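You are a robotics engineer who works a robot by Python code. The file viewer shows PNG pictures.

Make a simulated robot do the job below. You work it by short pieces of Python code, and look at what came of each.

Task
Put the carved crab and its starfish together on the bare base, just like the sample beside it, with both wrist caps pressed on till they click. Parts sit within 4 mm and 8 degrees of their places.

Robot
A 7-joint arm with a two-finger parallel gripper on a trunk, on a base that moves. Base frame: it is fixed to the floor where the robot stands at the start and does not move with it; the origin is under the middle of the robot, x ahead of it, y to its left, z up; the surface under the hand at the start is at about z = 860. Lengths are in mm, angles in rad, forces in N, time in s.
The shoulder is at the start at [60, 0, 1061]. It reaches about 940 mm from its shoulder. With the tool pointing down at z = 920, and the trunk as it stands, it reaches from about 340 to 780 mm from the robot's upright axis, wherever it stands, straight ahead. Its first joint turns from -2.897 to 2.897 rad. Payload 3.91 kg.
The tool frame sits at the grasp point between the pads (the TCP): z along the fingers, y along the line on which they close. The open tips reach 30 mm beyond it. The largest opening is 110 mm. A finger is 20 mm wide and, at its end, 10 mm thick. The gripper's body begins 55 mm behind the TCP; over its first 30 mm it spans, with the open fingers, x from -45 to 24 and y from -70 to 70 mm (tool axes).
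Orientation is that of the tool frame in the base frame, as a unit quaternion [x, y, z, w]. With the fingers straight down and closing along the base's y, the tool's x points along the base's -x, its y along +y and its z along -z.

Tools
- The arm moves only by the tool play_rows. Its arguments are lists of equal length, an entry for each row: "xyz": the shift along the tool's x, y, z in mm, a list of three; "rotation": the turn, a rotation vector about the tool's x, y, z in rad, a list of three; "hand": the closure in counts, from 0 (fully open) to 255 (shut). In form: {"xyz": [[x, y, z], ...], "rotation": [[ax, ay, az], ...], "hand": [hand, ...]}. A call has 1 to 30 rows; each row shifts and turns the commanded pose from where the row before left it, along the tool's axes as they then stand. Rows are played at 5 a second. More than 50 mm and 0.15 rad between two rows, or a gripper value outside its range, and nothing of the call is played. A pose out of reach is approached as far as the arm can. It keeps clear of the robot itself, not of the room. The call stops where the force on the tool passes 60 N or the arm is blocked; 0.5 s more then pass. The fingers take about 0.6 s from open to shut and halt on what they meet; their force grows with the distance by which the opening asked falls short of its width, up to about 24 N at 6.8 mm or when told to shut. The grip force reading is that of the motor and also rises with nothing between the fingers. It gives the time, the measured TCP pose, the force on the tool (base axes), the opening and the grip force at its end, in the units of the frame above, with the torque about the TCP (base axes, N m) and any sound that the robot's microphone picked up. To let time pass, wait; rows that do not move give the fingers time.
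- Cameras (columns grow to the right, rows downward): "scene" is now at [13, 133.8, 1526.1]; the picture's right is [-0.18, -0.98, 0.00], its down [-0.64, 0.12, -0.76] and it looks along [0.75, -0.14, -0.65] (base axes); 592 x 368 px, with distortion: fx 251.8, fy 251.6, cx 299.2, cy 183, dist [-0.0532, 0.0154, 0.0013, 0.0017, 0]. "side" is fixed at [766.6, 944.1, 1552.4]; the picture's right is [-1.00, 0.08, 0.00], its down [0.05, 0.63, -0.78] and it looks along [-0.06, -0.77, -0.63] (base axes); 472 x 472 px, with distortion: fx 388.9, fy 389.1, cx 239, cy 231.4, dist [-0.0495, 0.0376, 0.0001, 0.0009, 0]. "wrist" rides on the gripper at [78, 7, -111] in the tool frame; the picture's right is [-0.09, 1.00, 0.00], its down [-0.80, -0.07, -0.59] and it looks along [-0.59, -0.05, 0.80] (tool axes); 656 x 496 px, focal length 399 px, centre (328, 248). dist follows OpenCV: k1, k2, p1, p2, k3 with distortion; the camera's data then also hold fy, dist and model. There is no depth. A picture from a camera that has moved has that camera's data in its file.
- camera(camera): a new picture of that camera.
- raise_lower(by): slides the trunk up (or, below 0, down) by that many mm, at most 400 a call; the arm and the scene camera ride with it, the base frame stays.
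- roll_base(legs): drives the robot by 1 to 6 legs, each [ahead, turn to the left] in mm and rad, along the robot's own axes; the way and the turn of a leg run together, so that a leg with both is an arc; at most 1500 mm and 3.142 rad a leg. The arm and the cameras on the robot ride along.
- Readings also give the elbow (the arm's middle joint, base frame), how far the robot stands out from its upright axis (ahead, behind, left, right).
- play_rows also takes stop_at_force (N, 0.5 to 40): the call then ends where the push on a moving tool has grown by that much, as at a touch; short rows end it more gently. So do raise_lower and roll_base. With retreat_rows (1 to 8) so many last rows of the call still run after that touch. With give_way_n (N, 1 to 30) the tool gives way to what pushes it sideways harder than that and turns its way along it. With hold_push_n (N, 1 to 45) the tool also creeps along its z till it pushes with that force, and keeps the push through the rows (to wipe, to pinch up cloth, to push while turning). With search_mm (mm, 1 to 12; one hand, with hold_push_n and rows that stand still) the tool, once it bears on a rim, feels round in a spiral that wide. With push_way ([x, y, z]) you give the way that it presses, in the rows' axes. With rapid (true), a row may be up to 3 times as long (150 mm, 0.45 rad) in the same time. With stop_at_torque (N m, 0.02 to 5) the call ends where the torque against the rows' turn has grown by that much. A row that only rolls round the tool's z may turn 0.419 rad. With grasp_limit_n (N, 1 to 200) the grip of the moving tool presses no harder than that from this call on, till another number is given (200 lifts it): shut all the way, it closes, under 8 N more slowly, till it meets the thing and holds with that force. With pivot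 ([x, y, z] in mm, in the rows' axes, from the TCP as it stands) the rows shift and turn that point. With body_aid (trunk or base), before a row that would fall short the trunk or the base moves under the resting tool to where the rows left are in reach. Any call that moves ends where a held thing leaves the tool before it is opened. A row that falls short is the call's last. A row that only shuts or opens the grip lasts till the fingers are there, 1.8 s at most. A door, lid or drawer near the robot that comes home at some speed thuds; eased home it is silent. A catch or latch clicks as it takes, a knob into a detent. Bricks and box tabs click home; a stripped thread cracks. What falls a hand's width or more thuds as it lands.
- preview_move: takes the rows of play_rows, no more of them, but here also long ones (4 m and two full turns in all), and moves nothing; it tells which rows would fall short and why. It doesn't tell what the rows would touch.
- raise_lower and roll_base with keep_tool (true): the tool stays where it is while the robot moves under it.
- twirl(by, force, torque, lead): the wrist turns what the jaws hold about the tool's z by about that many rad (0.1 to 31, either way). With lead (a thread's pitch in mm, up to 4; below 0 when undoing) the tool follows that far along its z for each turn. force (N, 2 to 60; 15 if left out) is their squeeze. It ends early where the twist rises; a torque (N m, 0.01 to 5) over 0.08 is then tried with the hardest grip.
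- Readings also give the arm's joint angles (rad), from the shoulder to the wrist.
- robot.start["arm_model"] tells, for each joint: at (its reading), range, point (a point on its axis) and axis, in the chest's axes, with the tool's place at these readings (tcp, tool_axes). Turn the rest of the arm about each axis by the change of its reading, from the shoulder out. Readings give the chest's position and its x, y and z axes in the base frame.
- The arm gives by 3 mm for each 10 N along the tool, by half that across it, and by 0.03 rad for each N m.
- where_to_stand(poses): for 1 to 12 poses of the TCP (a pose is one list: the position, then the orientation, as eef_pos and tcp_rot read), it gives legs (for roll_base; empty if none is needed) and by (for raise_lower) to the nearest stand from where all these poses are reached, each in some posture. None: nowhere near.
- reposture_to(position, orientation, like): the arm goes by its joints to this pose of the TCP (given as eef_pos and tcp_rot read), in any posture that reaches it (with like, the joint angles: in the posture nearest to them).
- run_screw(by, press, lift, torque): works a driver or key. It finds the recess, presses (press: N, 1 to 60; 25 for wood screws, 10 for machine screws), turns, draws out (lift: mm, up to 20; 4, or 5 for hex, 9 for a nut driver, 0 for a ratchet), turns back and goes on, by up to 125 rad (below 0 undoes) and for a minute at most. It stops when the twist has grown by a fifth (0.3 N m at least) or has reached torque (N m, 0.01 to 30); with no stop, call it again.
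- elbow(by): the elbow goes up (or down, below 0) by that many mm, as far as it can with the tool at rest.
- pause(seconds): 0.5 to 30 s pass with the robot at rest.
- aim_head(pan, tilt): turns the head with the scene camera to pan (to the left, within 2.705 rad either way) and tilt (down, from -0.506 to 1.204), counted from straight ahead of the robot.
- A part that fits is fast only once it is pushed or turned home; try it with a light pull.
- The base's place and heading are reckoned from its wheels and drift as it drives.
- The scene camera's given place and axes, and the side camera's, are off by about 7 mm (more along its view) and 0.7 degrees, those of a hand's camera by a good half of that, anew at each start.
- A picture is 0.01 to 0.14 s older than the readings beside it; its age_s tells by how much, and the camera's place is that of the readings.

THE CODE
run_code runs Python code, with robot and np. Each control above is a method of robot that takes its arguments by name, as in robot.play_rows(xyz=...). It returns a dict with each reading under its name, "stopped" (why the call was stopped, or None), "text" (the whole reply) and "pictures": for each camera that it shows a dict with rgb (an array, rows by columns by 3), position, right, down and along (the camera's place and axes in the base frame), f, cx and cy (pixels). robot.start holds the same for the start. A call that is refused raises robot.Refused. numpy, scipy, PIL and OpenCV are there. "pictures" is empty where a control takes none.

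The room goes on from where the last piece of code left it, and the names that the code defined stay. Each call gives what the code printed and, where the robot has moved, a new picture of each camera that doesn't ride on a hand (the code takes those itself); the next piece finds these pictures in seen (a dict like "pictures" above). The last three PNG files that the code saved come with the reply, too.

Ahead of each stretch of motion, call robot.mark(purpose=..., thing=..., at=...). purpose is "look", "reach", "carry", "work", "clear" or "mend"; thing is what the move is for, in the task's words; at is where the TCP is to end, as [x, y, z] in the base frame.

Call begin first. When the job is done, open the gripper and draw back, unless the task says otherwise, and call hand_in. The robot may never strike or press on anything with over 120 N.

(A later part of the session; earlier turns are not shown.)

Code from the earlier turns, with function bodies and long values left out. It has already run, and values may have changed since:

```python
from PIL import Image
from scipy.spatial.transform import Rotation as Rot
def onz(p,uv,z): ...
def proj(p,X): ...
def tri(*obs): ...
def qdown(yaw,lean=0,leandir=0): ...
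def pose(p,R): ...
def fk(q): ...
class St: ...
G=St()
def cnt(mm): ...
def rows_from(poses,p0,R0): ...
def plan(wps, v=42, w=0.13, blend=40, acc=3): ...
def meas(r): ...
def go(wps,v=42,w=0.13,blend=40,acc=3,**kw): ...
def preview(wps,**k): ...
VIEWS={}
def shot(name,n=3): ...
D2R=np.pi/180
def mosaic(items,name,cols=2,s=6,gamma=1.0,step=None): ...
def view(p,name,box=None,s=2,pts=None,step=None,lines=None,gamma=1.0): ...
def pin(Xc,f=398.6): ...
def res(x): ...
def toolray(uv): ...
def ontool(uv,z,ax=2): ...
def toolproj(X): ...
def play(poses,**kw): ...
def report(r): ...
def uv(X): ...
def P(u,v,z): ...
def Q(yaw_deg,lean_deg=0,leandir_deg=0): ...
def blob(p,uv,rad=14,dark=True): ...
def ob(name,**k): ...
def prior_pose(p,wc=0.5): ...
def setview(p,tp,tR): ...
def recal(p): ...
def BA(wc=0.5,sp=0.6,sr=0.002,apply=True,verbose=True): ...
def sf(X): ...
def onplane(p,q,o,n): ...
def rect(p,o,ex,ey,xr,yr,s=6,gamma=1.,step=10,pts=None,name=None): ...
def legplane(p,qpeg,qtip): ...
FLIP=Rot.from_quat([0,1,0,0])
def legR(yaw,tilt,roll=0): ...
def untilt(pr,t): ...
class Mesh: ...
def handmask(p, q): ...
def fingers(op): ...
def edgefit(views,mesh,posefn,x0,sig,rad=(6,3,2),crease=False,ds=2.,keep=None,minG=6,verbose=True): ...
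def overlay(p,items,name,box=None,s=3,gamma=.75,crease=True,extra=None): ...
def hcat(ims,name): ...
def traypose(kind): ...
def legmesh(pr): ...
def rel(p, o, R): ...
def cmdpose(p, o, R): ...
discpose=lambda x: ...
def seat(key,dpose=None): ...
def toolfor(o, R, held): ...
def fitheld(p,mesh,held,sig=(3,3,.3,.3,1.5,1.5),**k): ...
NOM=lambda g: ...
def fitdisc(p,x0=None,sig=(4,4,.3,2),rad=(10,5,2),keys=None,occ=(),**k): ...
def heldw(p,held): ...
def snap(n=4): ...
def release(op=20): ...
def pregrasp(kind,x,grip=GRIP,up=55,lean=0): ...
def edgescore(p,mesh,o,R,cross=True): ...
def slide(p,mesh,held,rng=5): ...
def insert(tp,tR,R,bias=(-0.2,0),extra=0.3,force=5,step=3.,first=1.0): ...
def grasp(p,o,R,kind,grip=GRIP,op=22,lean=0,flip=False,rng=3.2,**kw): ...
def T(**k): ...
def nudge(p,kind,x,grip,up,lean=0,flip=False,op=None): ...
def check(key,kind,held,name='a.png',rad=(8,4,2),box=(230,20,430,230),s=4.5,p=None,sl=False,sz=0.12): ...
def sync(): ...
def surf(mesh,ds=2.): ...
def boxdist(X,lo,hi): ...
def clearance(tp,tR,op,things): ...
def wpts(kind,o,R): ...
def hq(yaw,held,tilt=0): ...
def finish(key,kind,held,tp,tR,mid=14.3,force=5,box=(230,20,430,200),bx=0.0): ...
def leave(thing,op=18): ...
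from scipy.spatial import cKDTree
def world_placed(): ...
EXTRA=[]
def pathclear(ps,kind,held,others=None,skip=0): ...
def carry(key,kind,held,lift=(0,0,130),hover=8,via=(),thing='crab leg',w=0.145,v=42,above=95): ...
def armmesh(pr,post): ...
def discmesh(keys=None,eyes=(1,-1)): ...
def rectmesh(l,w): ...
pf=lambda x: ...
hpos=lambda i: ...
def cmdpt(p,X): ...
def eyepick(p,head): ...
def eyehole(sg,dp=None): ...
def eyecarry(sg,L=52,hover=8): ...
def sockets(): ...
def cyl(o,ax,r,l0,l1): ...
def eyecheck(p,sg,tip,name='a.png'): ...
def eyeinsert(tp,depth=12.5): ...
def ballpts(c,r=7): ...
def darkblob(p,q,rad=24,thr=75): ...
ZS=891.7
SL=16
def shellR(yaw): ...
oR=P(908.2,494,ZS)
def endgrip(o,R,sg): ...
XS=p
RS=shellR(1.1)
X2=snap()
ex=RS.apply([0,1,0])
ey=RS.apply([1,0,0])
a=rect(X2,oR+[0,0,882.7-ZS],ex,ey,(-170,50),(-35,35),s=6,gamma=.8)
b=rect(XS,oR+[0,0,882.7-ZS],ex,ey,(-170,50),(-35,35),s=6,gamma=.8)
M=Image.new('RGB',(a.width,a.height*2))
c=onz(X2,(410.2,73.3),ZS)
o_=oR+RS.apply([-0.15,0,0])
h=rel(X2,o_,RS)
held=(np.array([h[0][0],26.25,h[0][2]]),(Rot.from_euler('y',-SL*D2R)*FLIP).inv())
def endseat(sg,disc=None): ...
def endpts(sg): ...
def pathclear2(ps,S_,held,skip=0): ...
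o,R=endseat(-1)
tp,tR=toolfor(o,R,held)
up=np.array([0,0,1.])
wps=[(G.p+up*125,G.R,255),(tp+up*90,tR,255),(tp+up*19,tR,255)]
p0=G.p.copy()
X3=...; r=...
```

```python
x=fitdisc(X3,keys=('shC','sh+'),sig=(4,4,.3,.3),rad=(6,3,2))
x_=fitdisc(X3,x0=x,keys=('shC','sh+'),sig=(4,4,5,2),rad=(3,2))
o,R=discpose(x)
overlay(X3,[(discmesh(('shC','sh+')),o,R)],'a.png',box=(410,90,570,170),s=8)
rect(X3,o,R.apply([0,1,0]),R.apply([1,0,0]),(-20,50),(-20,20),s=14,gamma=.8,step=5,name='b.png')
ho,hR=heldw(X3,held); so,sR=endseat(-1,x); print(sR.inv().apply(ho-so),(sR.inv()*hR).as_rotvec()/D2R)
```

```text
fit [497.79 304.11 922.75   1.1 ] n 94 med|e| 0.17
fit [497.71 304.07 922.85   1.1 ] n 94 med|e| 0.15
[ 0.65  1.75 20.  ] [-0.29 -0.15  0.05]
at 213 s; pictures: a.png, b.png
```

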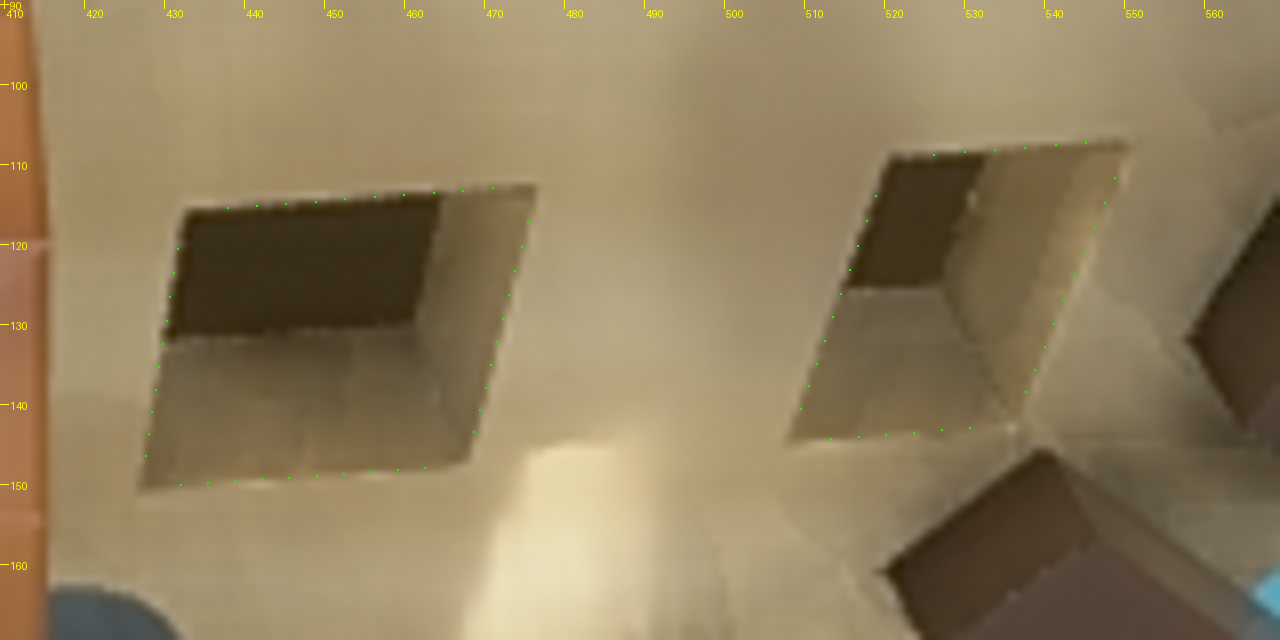

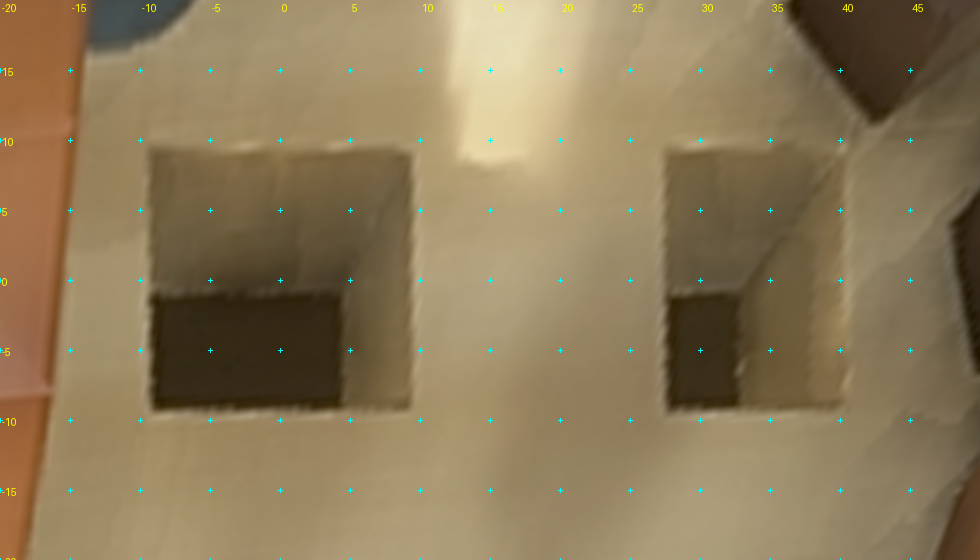

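```python
def endaim(p,sg,x,held):
    so,sR=endseat(sg,x); ho,hR=heldw(p,held); e=sR.inv().apply(ho-so); print('held vs seat',e.round(2),((sR.inv()*hR).as_rotvec()/D2R).round(2)); return e,sR
def fit2(p,keys):
    x=fitdisc(p,keys=keys,sig=(4,4,.3,.3),rad=(6,3,2),verbose=False)
    x1=fitdisc(p,x0=x,keys=keys,sig=(4,4,5,2),rad=(3,2)); z=(x1[2]+G.disc[2])/2
    x2=fitdisc(p,x0=np.r_[x1[:2],z,x1[3]],keys=keys,sig=(4,4,.001,2),rad=(3,2))
    return np.array([x2[0],x1[1],z,x1[3]])
x=fit2(X3,('shC','sh+')); e,sR=endaim(X3,-1,x,held)
p1=G.p-sR.apply([e[0]*.8,e[1]*.75,e[2]-16.0])
r=play([(G.p*.4+p1*.6,G.R,255),(p1,G.R,255)],stop_at_force=4)
X4=snap(); x=fit2(X4,('shC','sh+')); e,sR=endaim(X4,-1,x,held)
```

```text
fit [497.71 304.07 922.85   1.1 ] n 94 med|e| 0.15
fit [498.22 304.37 922.17   1.11] n 94 med|e| 0.22
held vs seat [ 0.22  1.8  20.57] [-0.29 -0.15  0.05]
t 214.0 pos [523.6 163.3 981.5] err [0.46 0.58 0.37] rot err [-0.005, -0.002, -0.001] F [-0.6, 0.2, -0.7] T [-0.02, 0.01, -0.01] open 50.9 gf 24.4 q [0.12, 0.17, -0.56, 2.34, 0.57, 0.5, -1.18]
fit [498.28 303.62 922.28   1.06] n 94 med|e| 0.16
fit [498.58 303.81 921.89   1.06] n 94 med|e| 0.16
held vs seat [ 0.32 -0.43 16.37] [-0.3  -0.16  0.02]
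at 214 s; pictures: scene, side
```

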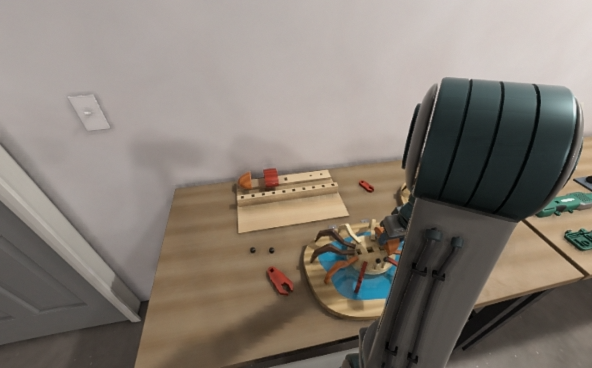

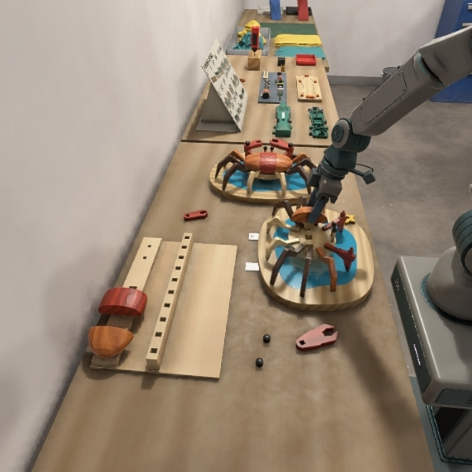

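```python
pe=G.p-sR.apply([e[0]*.7,e[1]*.5,e[2]])
hs=[14.5,12.5,10,7.5,5,2.5,1.0]
r=play([(pe+up*k,G.R,255) for k in hs],stop_at_force=4)
print('left',(G.p-pe)[2])
X5=snap(); x=fit2(X5,('shC','sh+')); e,sR=endaim(X5,-1,x,held); view(X5,'a.png',None,2)
```

```text
t 215.2 pos [523.1 163.7 977.7] err [0.15 0.73 0.  ] rot err [-0.003, -0.0, -0.0] F [-0.2, 3.0, -0.2] T [0.12, 0.04, 0.0] open 50.9 gf 24.4 q [0.13, 0.18, -0.56, 2.35, 0.59, 0.5, -1.19]
   > stopped in row 4: the force on the tool changed by as much as was asked; the commanded pose now lies on the row's line, as far along as the tool got
left 12.941599549315015
fit [498.73 303.24 921.75   1.25] n 93 med|e| 0.13
fit [498.83 303.3  921.62   1.25] n 93 med|e| 0.14
held vs seat [-0.37  0.44 13.09] [-0.1  -0.07 -0.09]
at 215 s; pictures: scene, side, a.png
```

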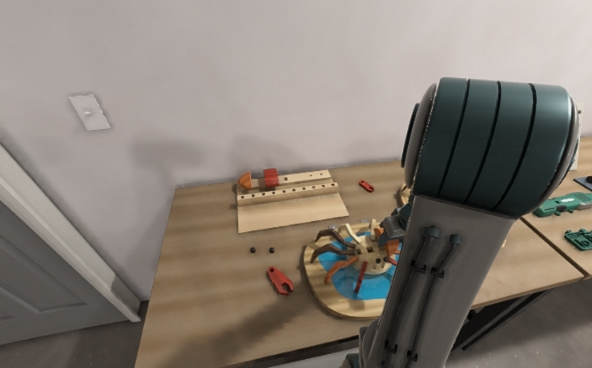

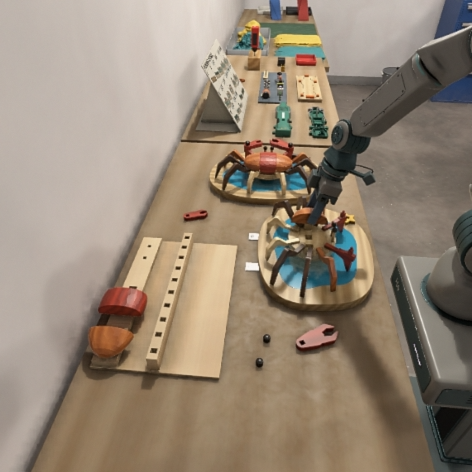

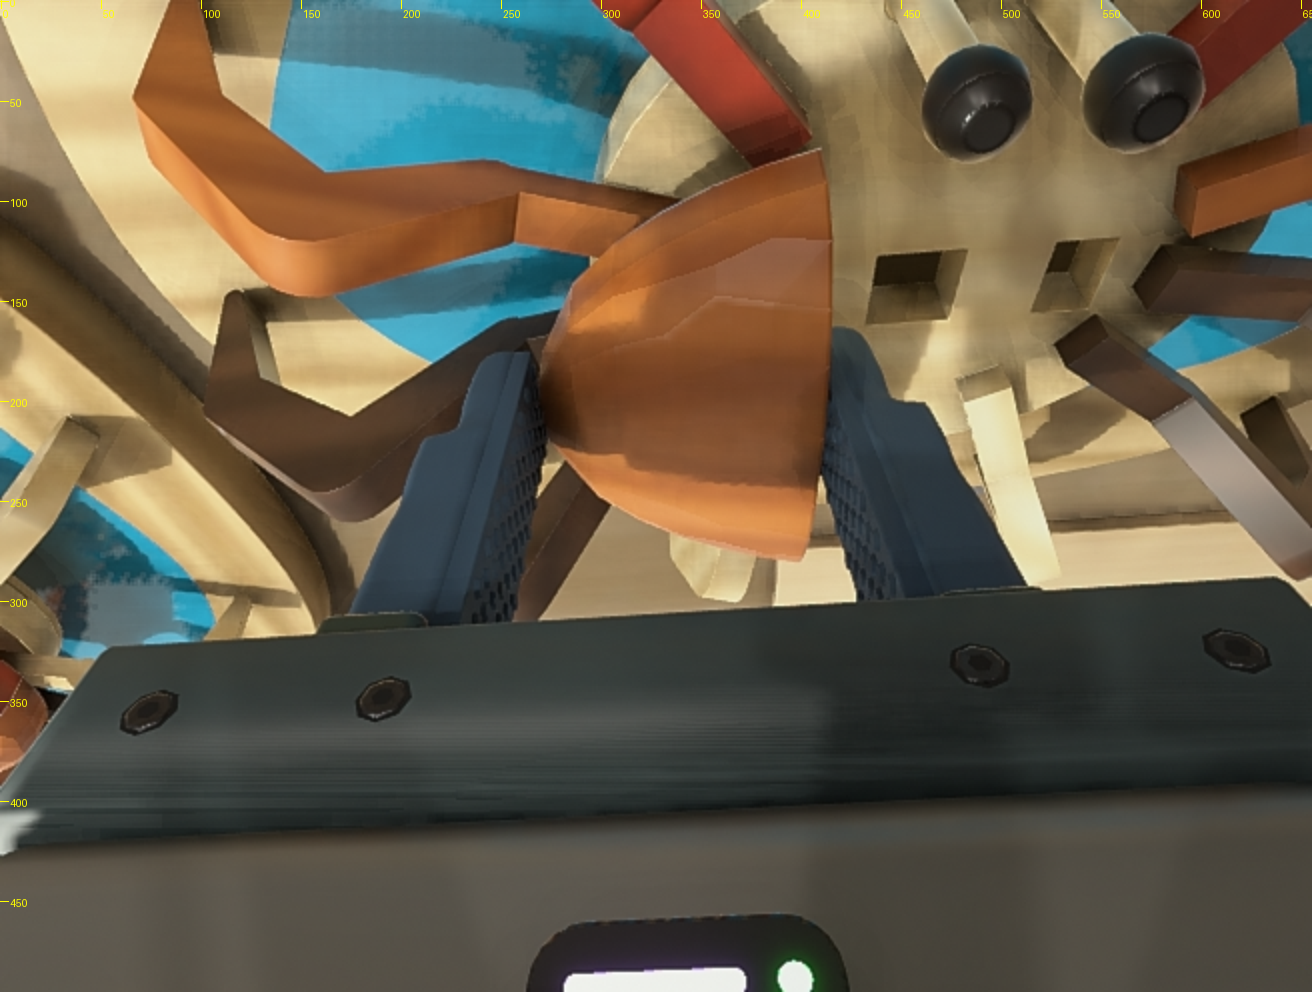

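```python
pe=pe+sR.apply([0,0.7,0])
r=play([(pe+up*k,G.R,255) for k in [12.5,11,9,7,5,3,1.0]],stop_at_force=5)
print('left',(G.p-pe)[2])
X5=snap(); x=fit2(X5,('shC','sh+')); e,sR=endaim(X5,-1,x,held); view(X5,'a.png',None,2)
```

```text
t 216.5 pos [522.8 163.8 977.7] err [-0.25  0.14  0.  ] rot err [0.001, -0.003, 0.0] F [0.5, 2.0, -0.8] T [0.13, 0.03, 0.01] open 50.9 gf 24.1 q [0.13, 0.17, -0.56, 2.35, 0.59, 0.5, -1.19]
   > stopped in row 4: the force on the tool changed by as much as was asked; the commanded pose now lies on the row's line, as far along as the tool got
left 12.941599549315015
fit [498.52 303.4  921.98   1.07] n 93 med|e| 0.16
fit [498.71 303.52 921.74   1.13] n 93 med|e| 0.17
held vs seat [-0.44  0.38 13.02] [ 0.   -0.13  0.11]
at 217 s; pictures: scene, side, a.png
```

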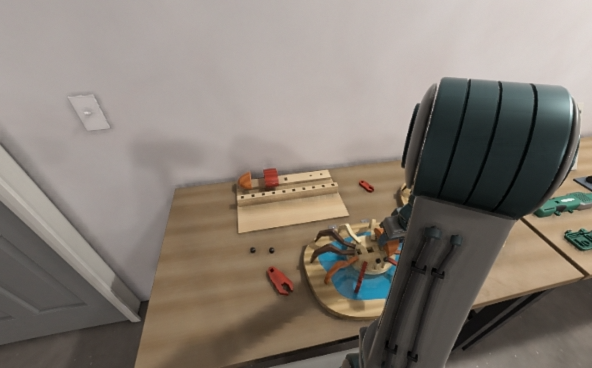

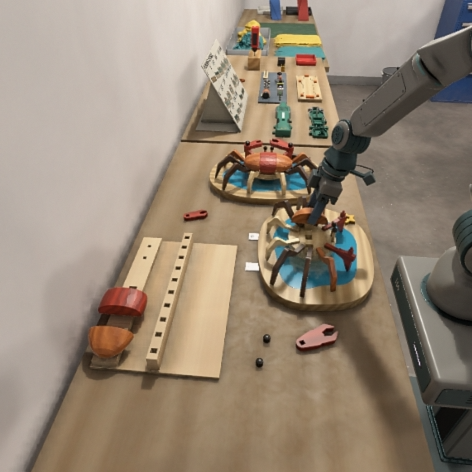

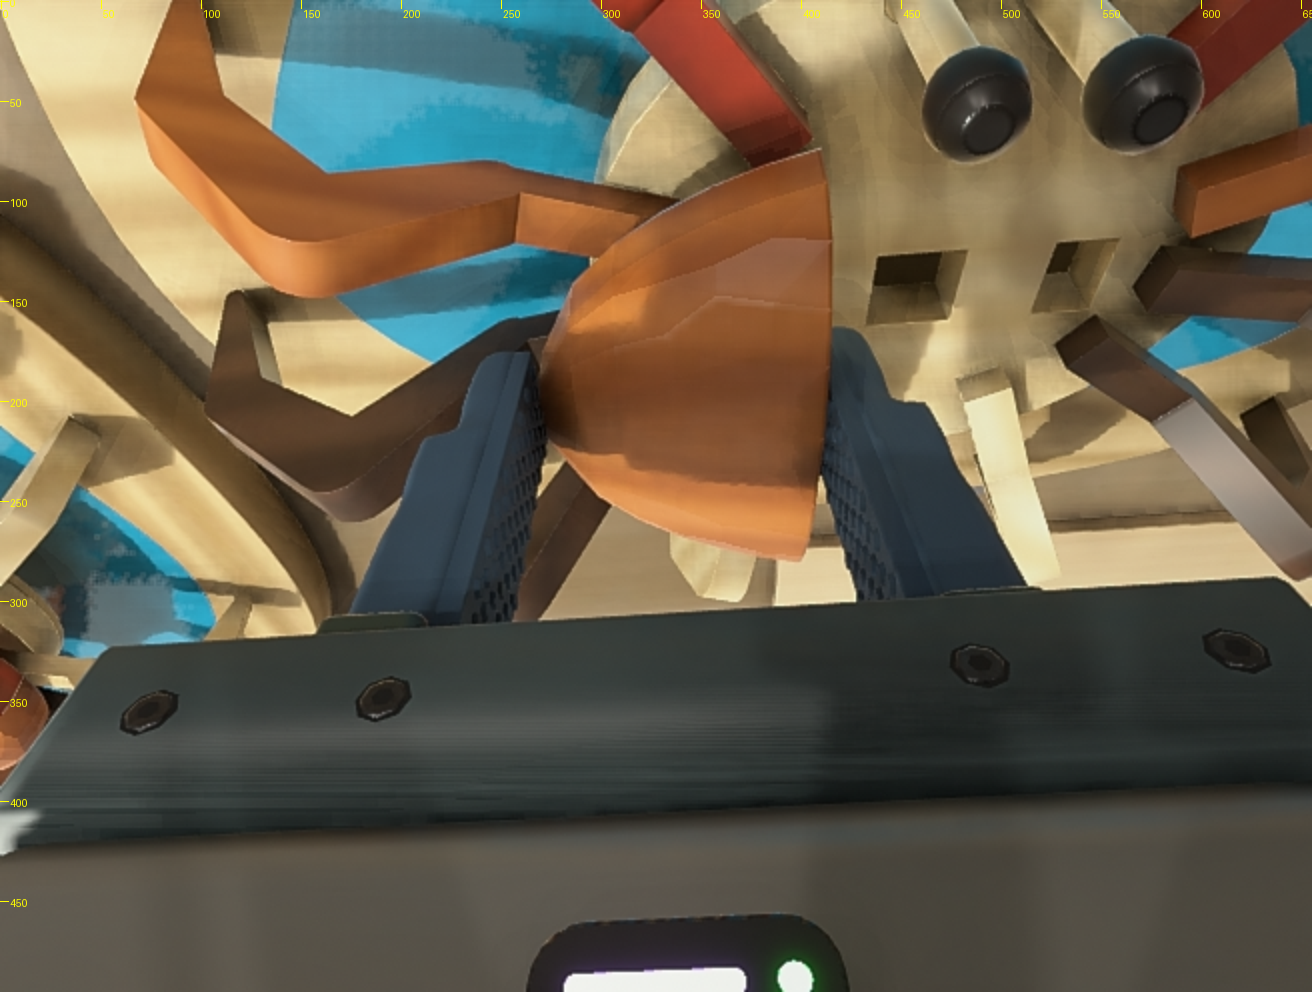

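```python
r=robot.pause(seconds=1.0); print(r['text'])
```

```text
clock: 217.5
eef_pos: [522.7, 163.7, 977.8]
tcp_rot: [0.074, 0.987, -0.01, 0.14]
ft_force: [0.0, 1.8, -0.3]
mean force: [0.18, 1.67, 0.07]
ft_torque: [0.1, 0.02, 0.02]
opening: 50.9
gripper_force: 24.1
joint angles: [0.134, 0.173, -0.557, 2.347, 0.59, 0.497, -1.194]
elbow: [325.4, 370.5, 1430.9]
trunk travel left (down, up): [-507.0, 103.0]
robot x, y, heading: [180.5, 429.1, -0.167]
stands out: [410.0, 250.0, 258.0, 260.0]
chest position: [179.4, 428.0, 1061.9]
chest axes: [[0.986, -0.167, 0.0], [0.167, 0.986, -0.0002], [0.0, 0.0002, 1.0]]
head pan, tilt: [-0.18, 0.709]
at 218 s; pictures: scene, side
```

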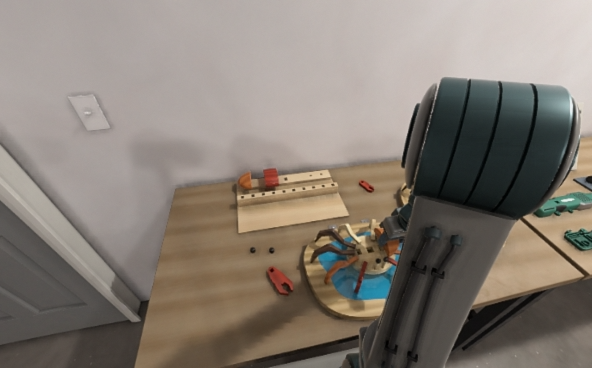

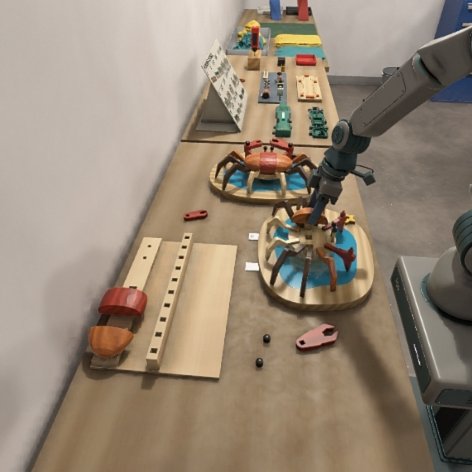

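```python
pe=pe+sR.apply([0.1,0.7,0])
r=play([(pe+up*k,G.R,255) for k in [13.2,13.0,11.5,9.5,7.5,5,3,1.0]],stop_at_force=5)
print('left',(G.p-pe)[2])
X5=snap(); x=fit2(X5,('shC','sh+')); e,sR=endaim(X5,-1,x,held); view(X5,'a.png',None,2)
```

```text
t 219.5 pos [523.1 165.2 968. ] err [-0.15  0.86  2.24] rot err [-0.001, -0.0, -0.0] F [1.0, 2.5, 0.1] T [0.09, -0.03, -0.01] open 50.9 gf 24.0 q [0.16, 0.2, -0.53, 2.36, 0.65, 0.47, -1.25]
left 1.0
fit [497.95 303.8  923.1    1.09] n 86 med|e| 0.13
fit [498.64 304.23 922.3    1.13] n 86 med|e| 0.23
held vs seat [-0.67  1.07  2.23] [-0.07 -0.11  0.05]
at 220 s; pictures: scene, side, a.png
```

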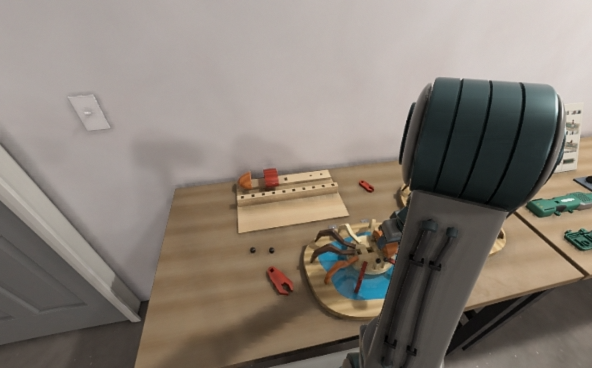

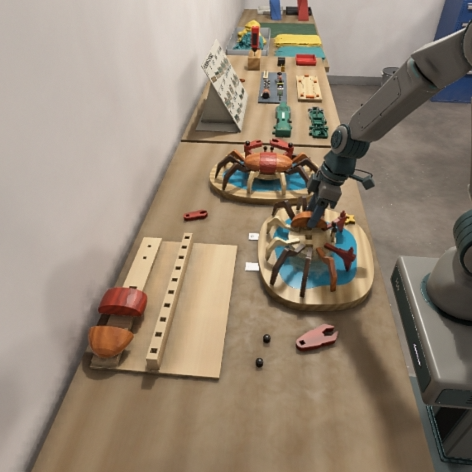

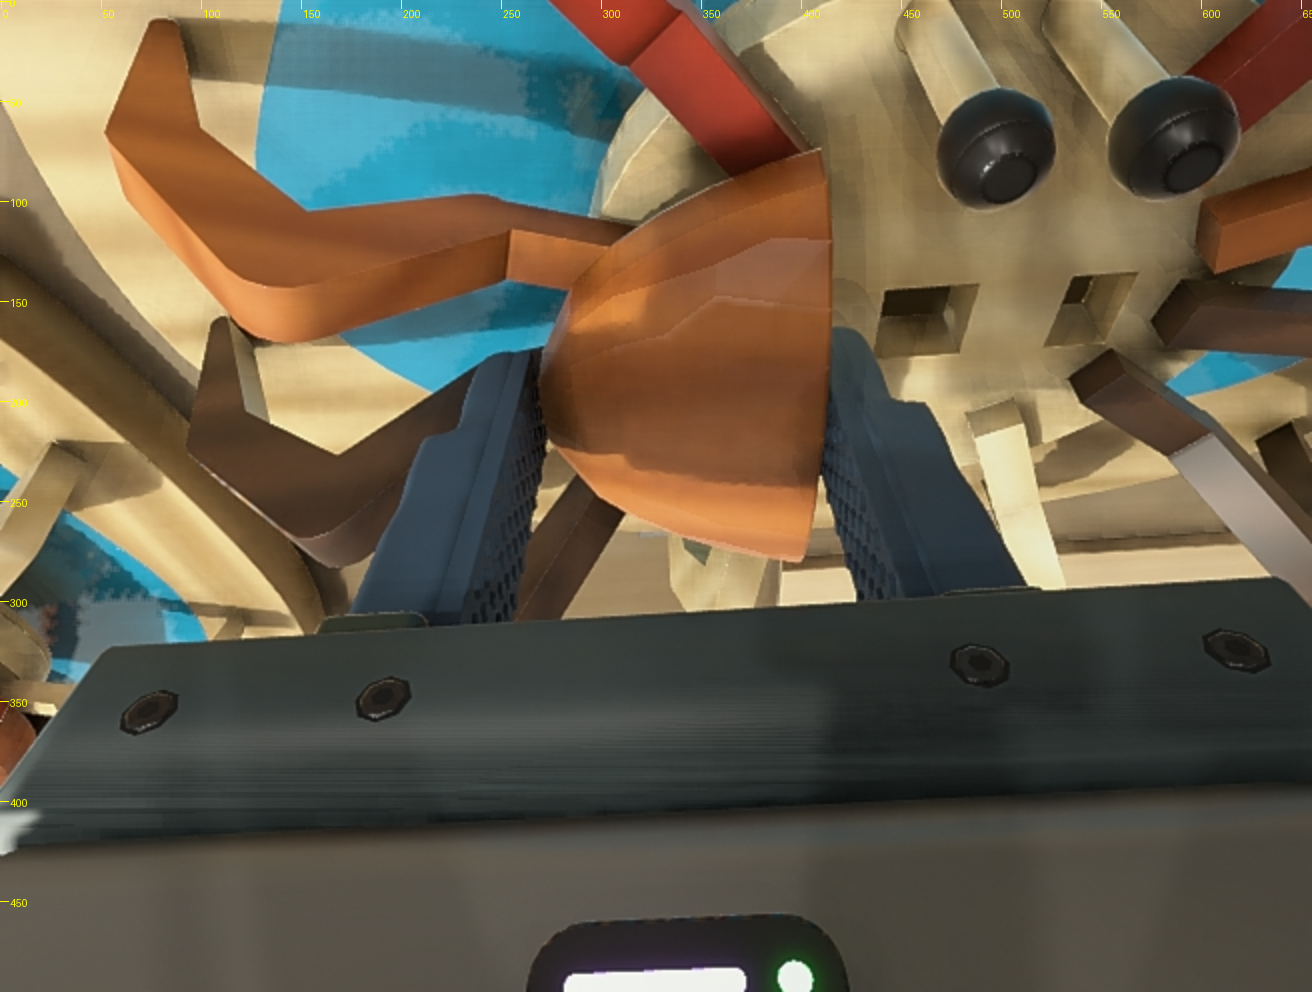

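```python
r=play([(G.p+sR.apply([0,0.4,-0.6]),G.R,255)],stop_at_force=3)
X6=snap(); x=fit2(X6,('shC','sh+')); e,sR=endaim(X6,-1,x,held)
robot.mark(purpose='clear',thing='right shell end',at=(G.p+[0,0,70]).tolist())
release(56); sync()
X7=snap(); x=fit2(X7,('shC','sh+')); view(X7,'a.png',None,2)
mosaic([(X6,(392,55,432,95)),(X7,(392,55,432,95)),(X7,(382,260,422,300))],'b.png',cols=3,s=10)
```

```text
t 220.5 pos [523.1 165.3 967.5] err [-0.08  1.47  0.96] rot err [-0.005, -0.002, -0.001] F [0.5, 0.8, 0.5] T [0.02, -0.01, 0.02] open 50.9 gf 24.4 q [0.16, 0.2, -0.53, 2.36, 0.65, 0.46, -1.25]
   > stopped in row 1: the force on the tool changed by as much as was asked; the commanded pose now lies on the row's line, as far along as the tool got
fit [498.08 304.21 923.24   1.24] n 86 med|e| 0.15
fit [498.83 304.69 922.37   1.24] n 86 med|e| 0.25
held vs seat [-1.17  1.    2.15] [-0.3  -0.14 -0.13]
t 221.4 pos [523.7 164.3 965.6] err [ 0.52  0.47 -0.94] rot err [-0.005, -0.002, -0.001] F [0.3, -0.3, -0.7] T [0.02, 0.0, -0.02] open 55.7 gf 0.0 q [0.16, 0.2, -0.53, 2.36, 0.65, 0.46, -1.25]
   > mean force: [0.0, 0.69, 0.41]
fit [498.71 304.37 921.32   1.26] n 81 med|e| 0.16
fit [498.64 304.32 921.41   1.26] n 81 med|e| 0.16
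at 221 s; pictures: scene, side, a.png, b.png
```

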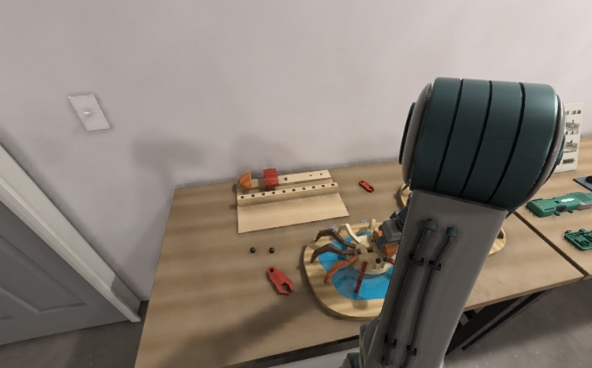

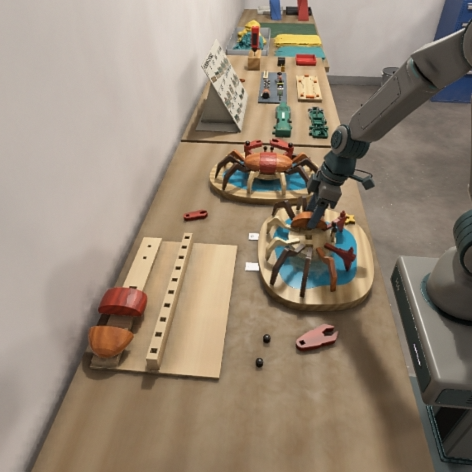

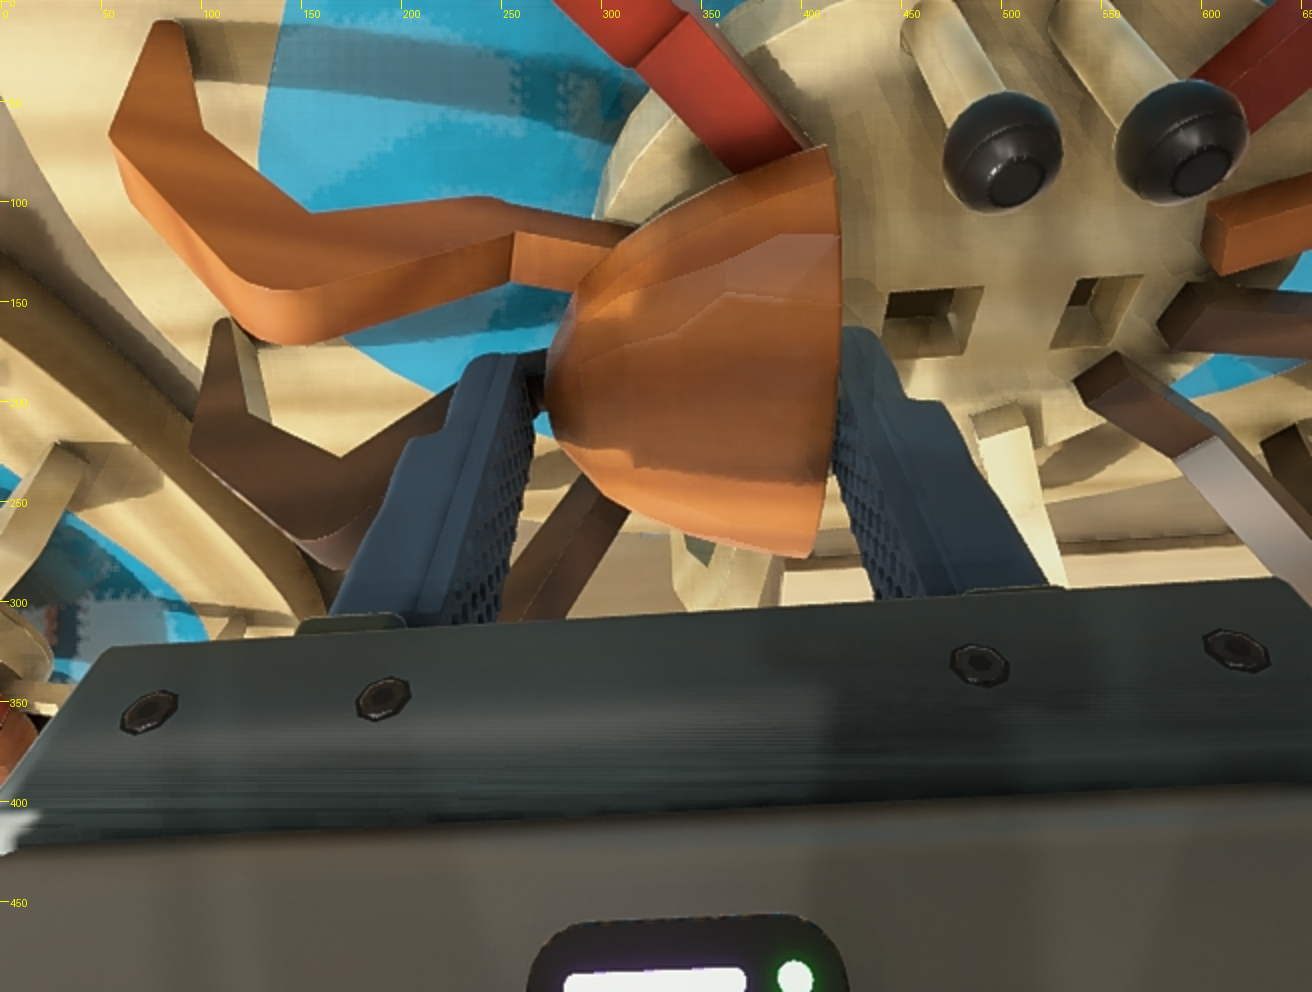

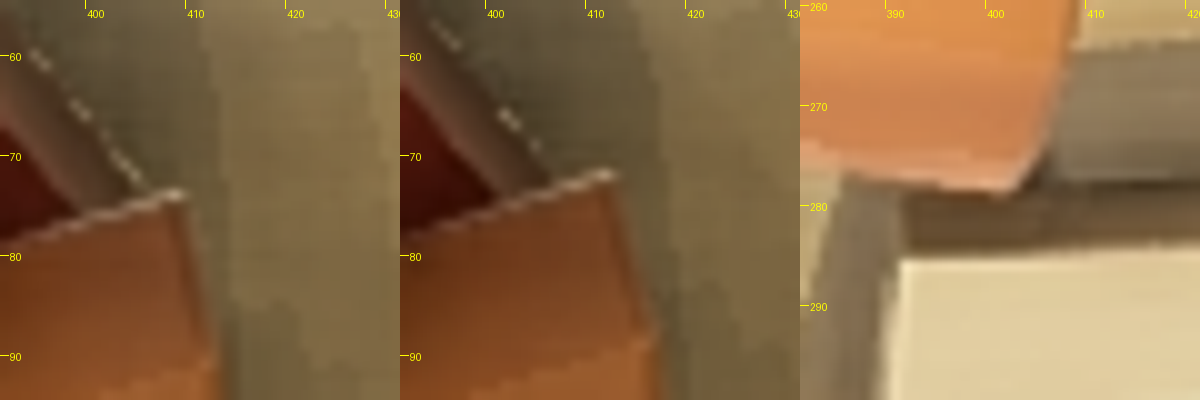

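```python
o,R=discpose(x)
for z in (8,9,10): print(z,R.inv().apply(onz(X7,(412.8,71.7),o[2]+z)-o))
print([k for k in VIEWS], )
# which views see the middle piece's front corners
cm=[P(860.5,520.5,ZS),P(860.5,575,ZS)]
for k,p in VIEWS.items():
    try:
        q=proj(p,np.array(cm)); d=np.linalg.norm(p['position']-cm[0])
        if (q[:,0]>0).all() and (q[:,0]<656).all() and (q[:,1]>0).all() and (q[:,1]<320).all() and (np.array(cm[0])-p['position'])@p['along']>0 and d<350: print(k,q.round(0).tolist(),round(d),uv(p['position']).round(0))
    except Exception as e: pass
```

```text
8 [-46.34 -26.43   8.  ]
9 [-46.92 -26.63   9.  ]
10 [-47.49 -26.83  10.  ]
['w0', 'w1', 'w2', 'w3', 'w4', 'w5', 'w6', 'w7', 'w8', 'x0', 'x1', 'x2', 'x3', 'x4', 'x5', 'x6', 'x7', 'x8', 'x9', 'x10', 'x11', 'x13', 'x14', 'x15', 'x16', 'x17', 'x18', 'x19', 'x20', 'x21', 'x22', 'x23', 'x24', 'x25', 'x26', 'x27', 'x28', 'x29', 'x30', 'x31', 'x32', 'x33', 'x34', 'x35', 'x36', 'x37', 'x38', 'x39', 'x40', 'x41', 'x42', 'x43', 'x44', 'x45', 'x46', 'x47', 'x48', 'x49', 'x50', 'x51', 'x52', 'x53', 'x54', 'x55', 'x56', 'x57', 'x58', 'x59', 'x60', 'x61', 'x62', 'x63', 'x64', 'x65', 'x66', 'x67', 'x68', 'x69', 'x70', 'x71', 'x72', 'x73', 'x74', 'x75', 'x76', 'x77', 'x78', 'x79', 'x80', 'x81', 'x82', 'x83', 'x84', 'x85', 'x86', 'x87', 'x88', 'x89', 'x90', 'x91']
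x3 [[582.0, 267.0], [624.0, 207.0]] 316 [ 699.  738. 1053.]
x17 [[310.0, 275.0], [389.0, 277.0]] 269 [ 651.  497. 1059.]
x22 [[60.0, 34.0], [137.0, 157.0]] 179 [ 769.  463. 1035.]
x28 [[544.0, 202.0], [647.0, 196.0]] 244 [ 751.  408. 1078.]
x29 [[543.0, 201.0], [649.0, 194.0]] 237 [ 752.  413. 1073.]
x47 [[189.0, 264.0], [217.0, 299.0]] 287 [ 746.  301. 1037.]
x60 [[484.0, 151.0], [375.0, 164.0]] 219 [ 858.  594. 1098.]
x61 [[498.0, 158.0], [383.0, 172.0]] 209 [ 864.  595. 1087.]
x62 [[520.0, 194.0], [387.0, 208.0]] 183 [ 879.  594. 1058.]
x63 [[521.0, 194.0], [388.0, 208.0]] 183 [ 879.  594. 1058.]
x82 [[465.0, 40.0], [607.0, 30.0]] 184 [ 783.  468. 1050.]
at 221 s; pictures: none, as the robot has not moved
```

```python
oM=P(907,547.7,ZS)
ims=[rect(VIEWS[k],oM,RS.apply([0,1,0]),RS.apply([1,0,0]),(-45,45),(-60,-25),s=7,gamma=.7,step=5) for k in ('x17','x28','x29','x62','x82','x60')]
M=Image.new('RGB',(ims[0].width*2,ims[0].height*3))
for i,im in enumerate(ims): M.paste(im,((i%2)*im.width,(i//2)*im.height))
M.save('a.png')
view(VIEWS['x62'],'b.png',(300,120,656,340),3.5,gamma=.7)
```

```text
at 221 s; pictures: a.png, b.png
```

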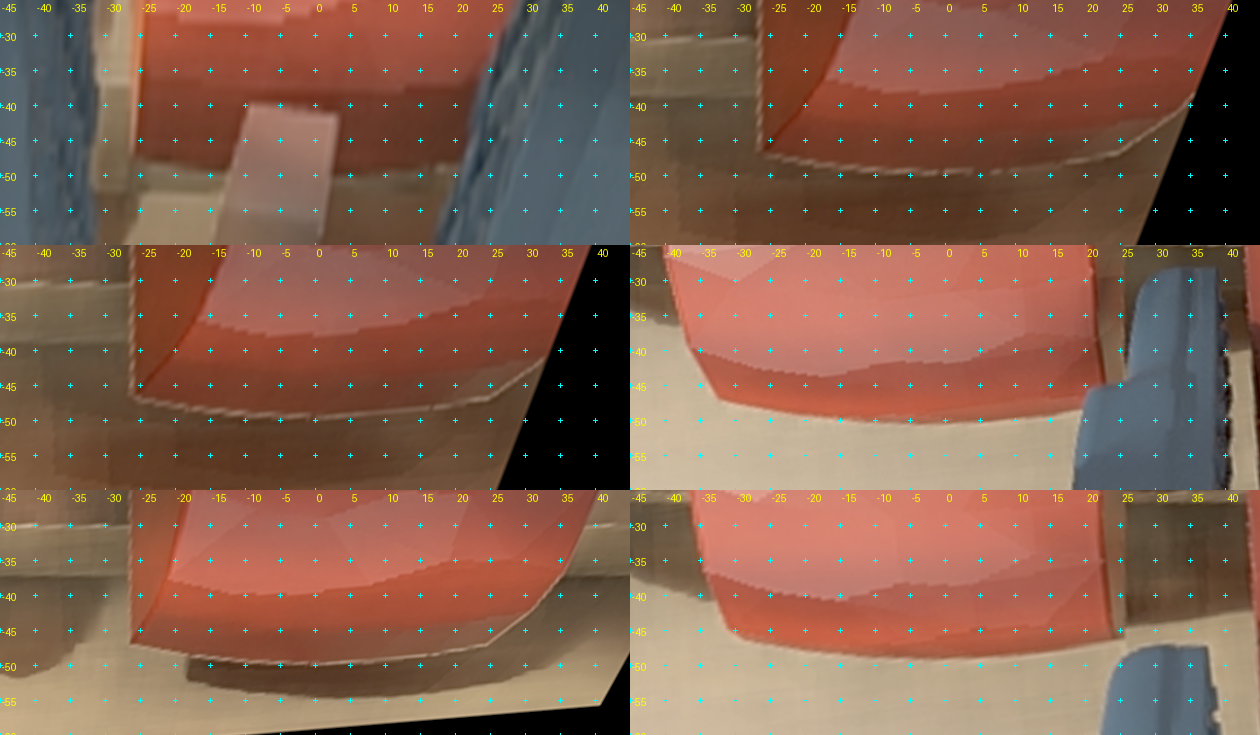

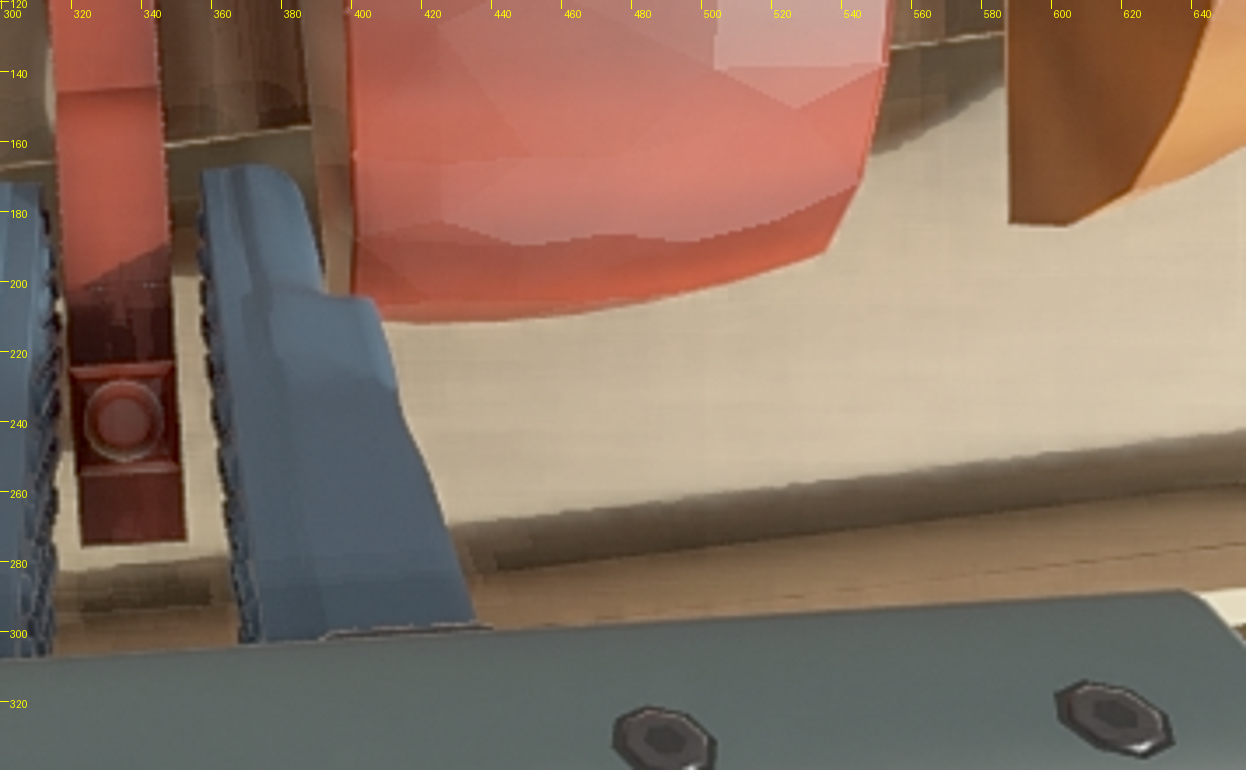

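```python
def endseat(sg,disc=None):
    o,R=discpose(G.disc if disc is None else disc); return o+R.apply([0,sg*26.3,9.05]),R
G.disc=np.array([498.6,304.2,921.5,1.15])
so,sR=endseat(-1); EXTRA.append(sR.apply(endpts(-1))+so)
SL=14
oL=oR+RS.apply([-0.15,132,0]); print(uv(oL))
g,t=endgrip(oL,RS,1); pre=g-t.apply([0,0,42])
heldL=(t.inv().apply(oL-g),t.inv()*RS); tpL,tRL=toolfor(*endseat(1),heldL)
wps=[(G.p+sR.apply([0,1.2,12]),G.R,cnt(57)),(G.p+sR.apply([0,1.2,75]),G.R,cnt(63)),(pre-t.apply([0,0,50]),t,cnt(63)),(pre,t,cnt(63))]
ps=plan(wps); print(pathclear2(ps,None,None))
preview(wps+[(g,t,cnt(63)),(g+up*120,t,255),(tpL+up*80,tRL,255),(tpL,tRL,255)])
ims=[rect(VIEWS[k],oL,RS.apply([0,1,0]),RS.apply([1,0,0]),(-15,65),(-60,30),s=6,gamma=.7,step=10) for k in ('x60','x62','x3')]
hcat(ims,'a.png')
```

```text
[905.52 625.97 891.7 ]
[(99.0, 1.9, 62), (99.0, 11.2, 88), (99.0, 41.1, 118), (99.0, 48.6, 122), (99.0, 49.8, 120), (99.0, 44.7, 120), (99.0, 53.3, 117), (99.0, 69.1, 119), (99.0, 94.2, 127), (99.0, 116.6, 129), (99.0, 140.7, 138), (99.0, 169.6, 156), (99.0, 202.1, 179), (99.0, 236.9, 204), (99.0, 272.5, 232), (99.0, 308.6, 263), (99.0, 334.1, 282), (99.0, 336.2, 276), (99.0, 336.2, 273)]
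30 every row is in reach
at 221 s; pictures: scene, side, a.png
```

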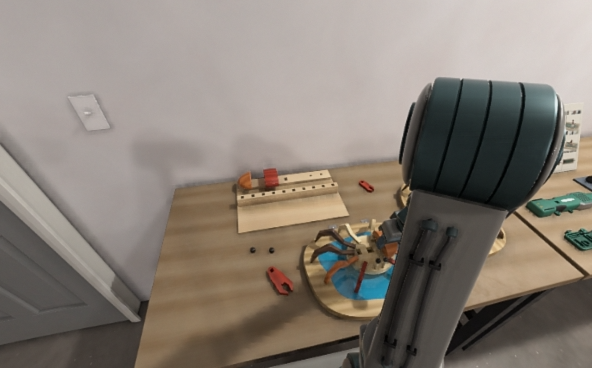

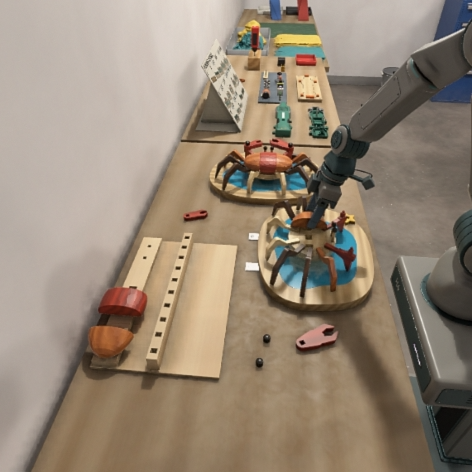

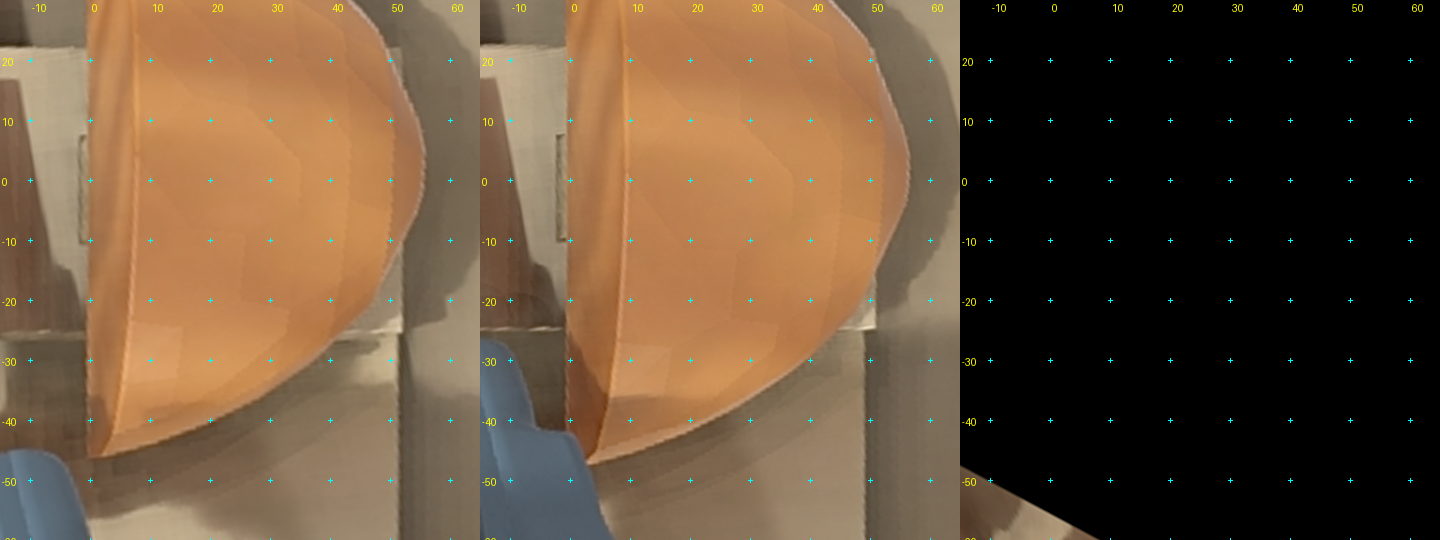

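```python
oL=oL+RS.apply([0,-0.5,0]); g,t=endgrip(oL,RS,1); pre=g-t.apply([0,0,36])
robot.mark(purpose='clear',thing='right shell end',at=(G.p+[0,0,35]).tolist())
p0=G.p.copy(); R0=G.R
wps=[(p0+sR.apply([0,1.2,10]),R0,cnt(56)),(p0+sR.apply([0,1.2,75]),R0,cnt(63)),(pre-t.apply([0,0,55]),t,cnt(63)),(pre,t,cnt(63))]
ps=plan(wps)
robot.mark(purpose='reach',thing='left shell end',at=g.tolist())
r=play(ps)
X1=snap(); view(X1,'a.png',None,2)
```

```text
t 225.6 pos [983.4 494.9 959.7] err [ 0.41  1.86 -1.54] rot err [-0.004, -0.003, -0.004] F [0.5, 0.5, 0.3] T [0.0, 0.01, -0.03] open 63.2 gf 0.0 q [-0.41, 1.09, -0.34, 0.75, 0.26, 1.1, 0.18]
at 226 s; pictures: scene, side, a.png
```

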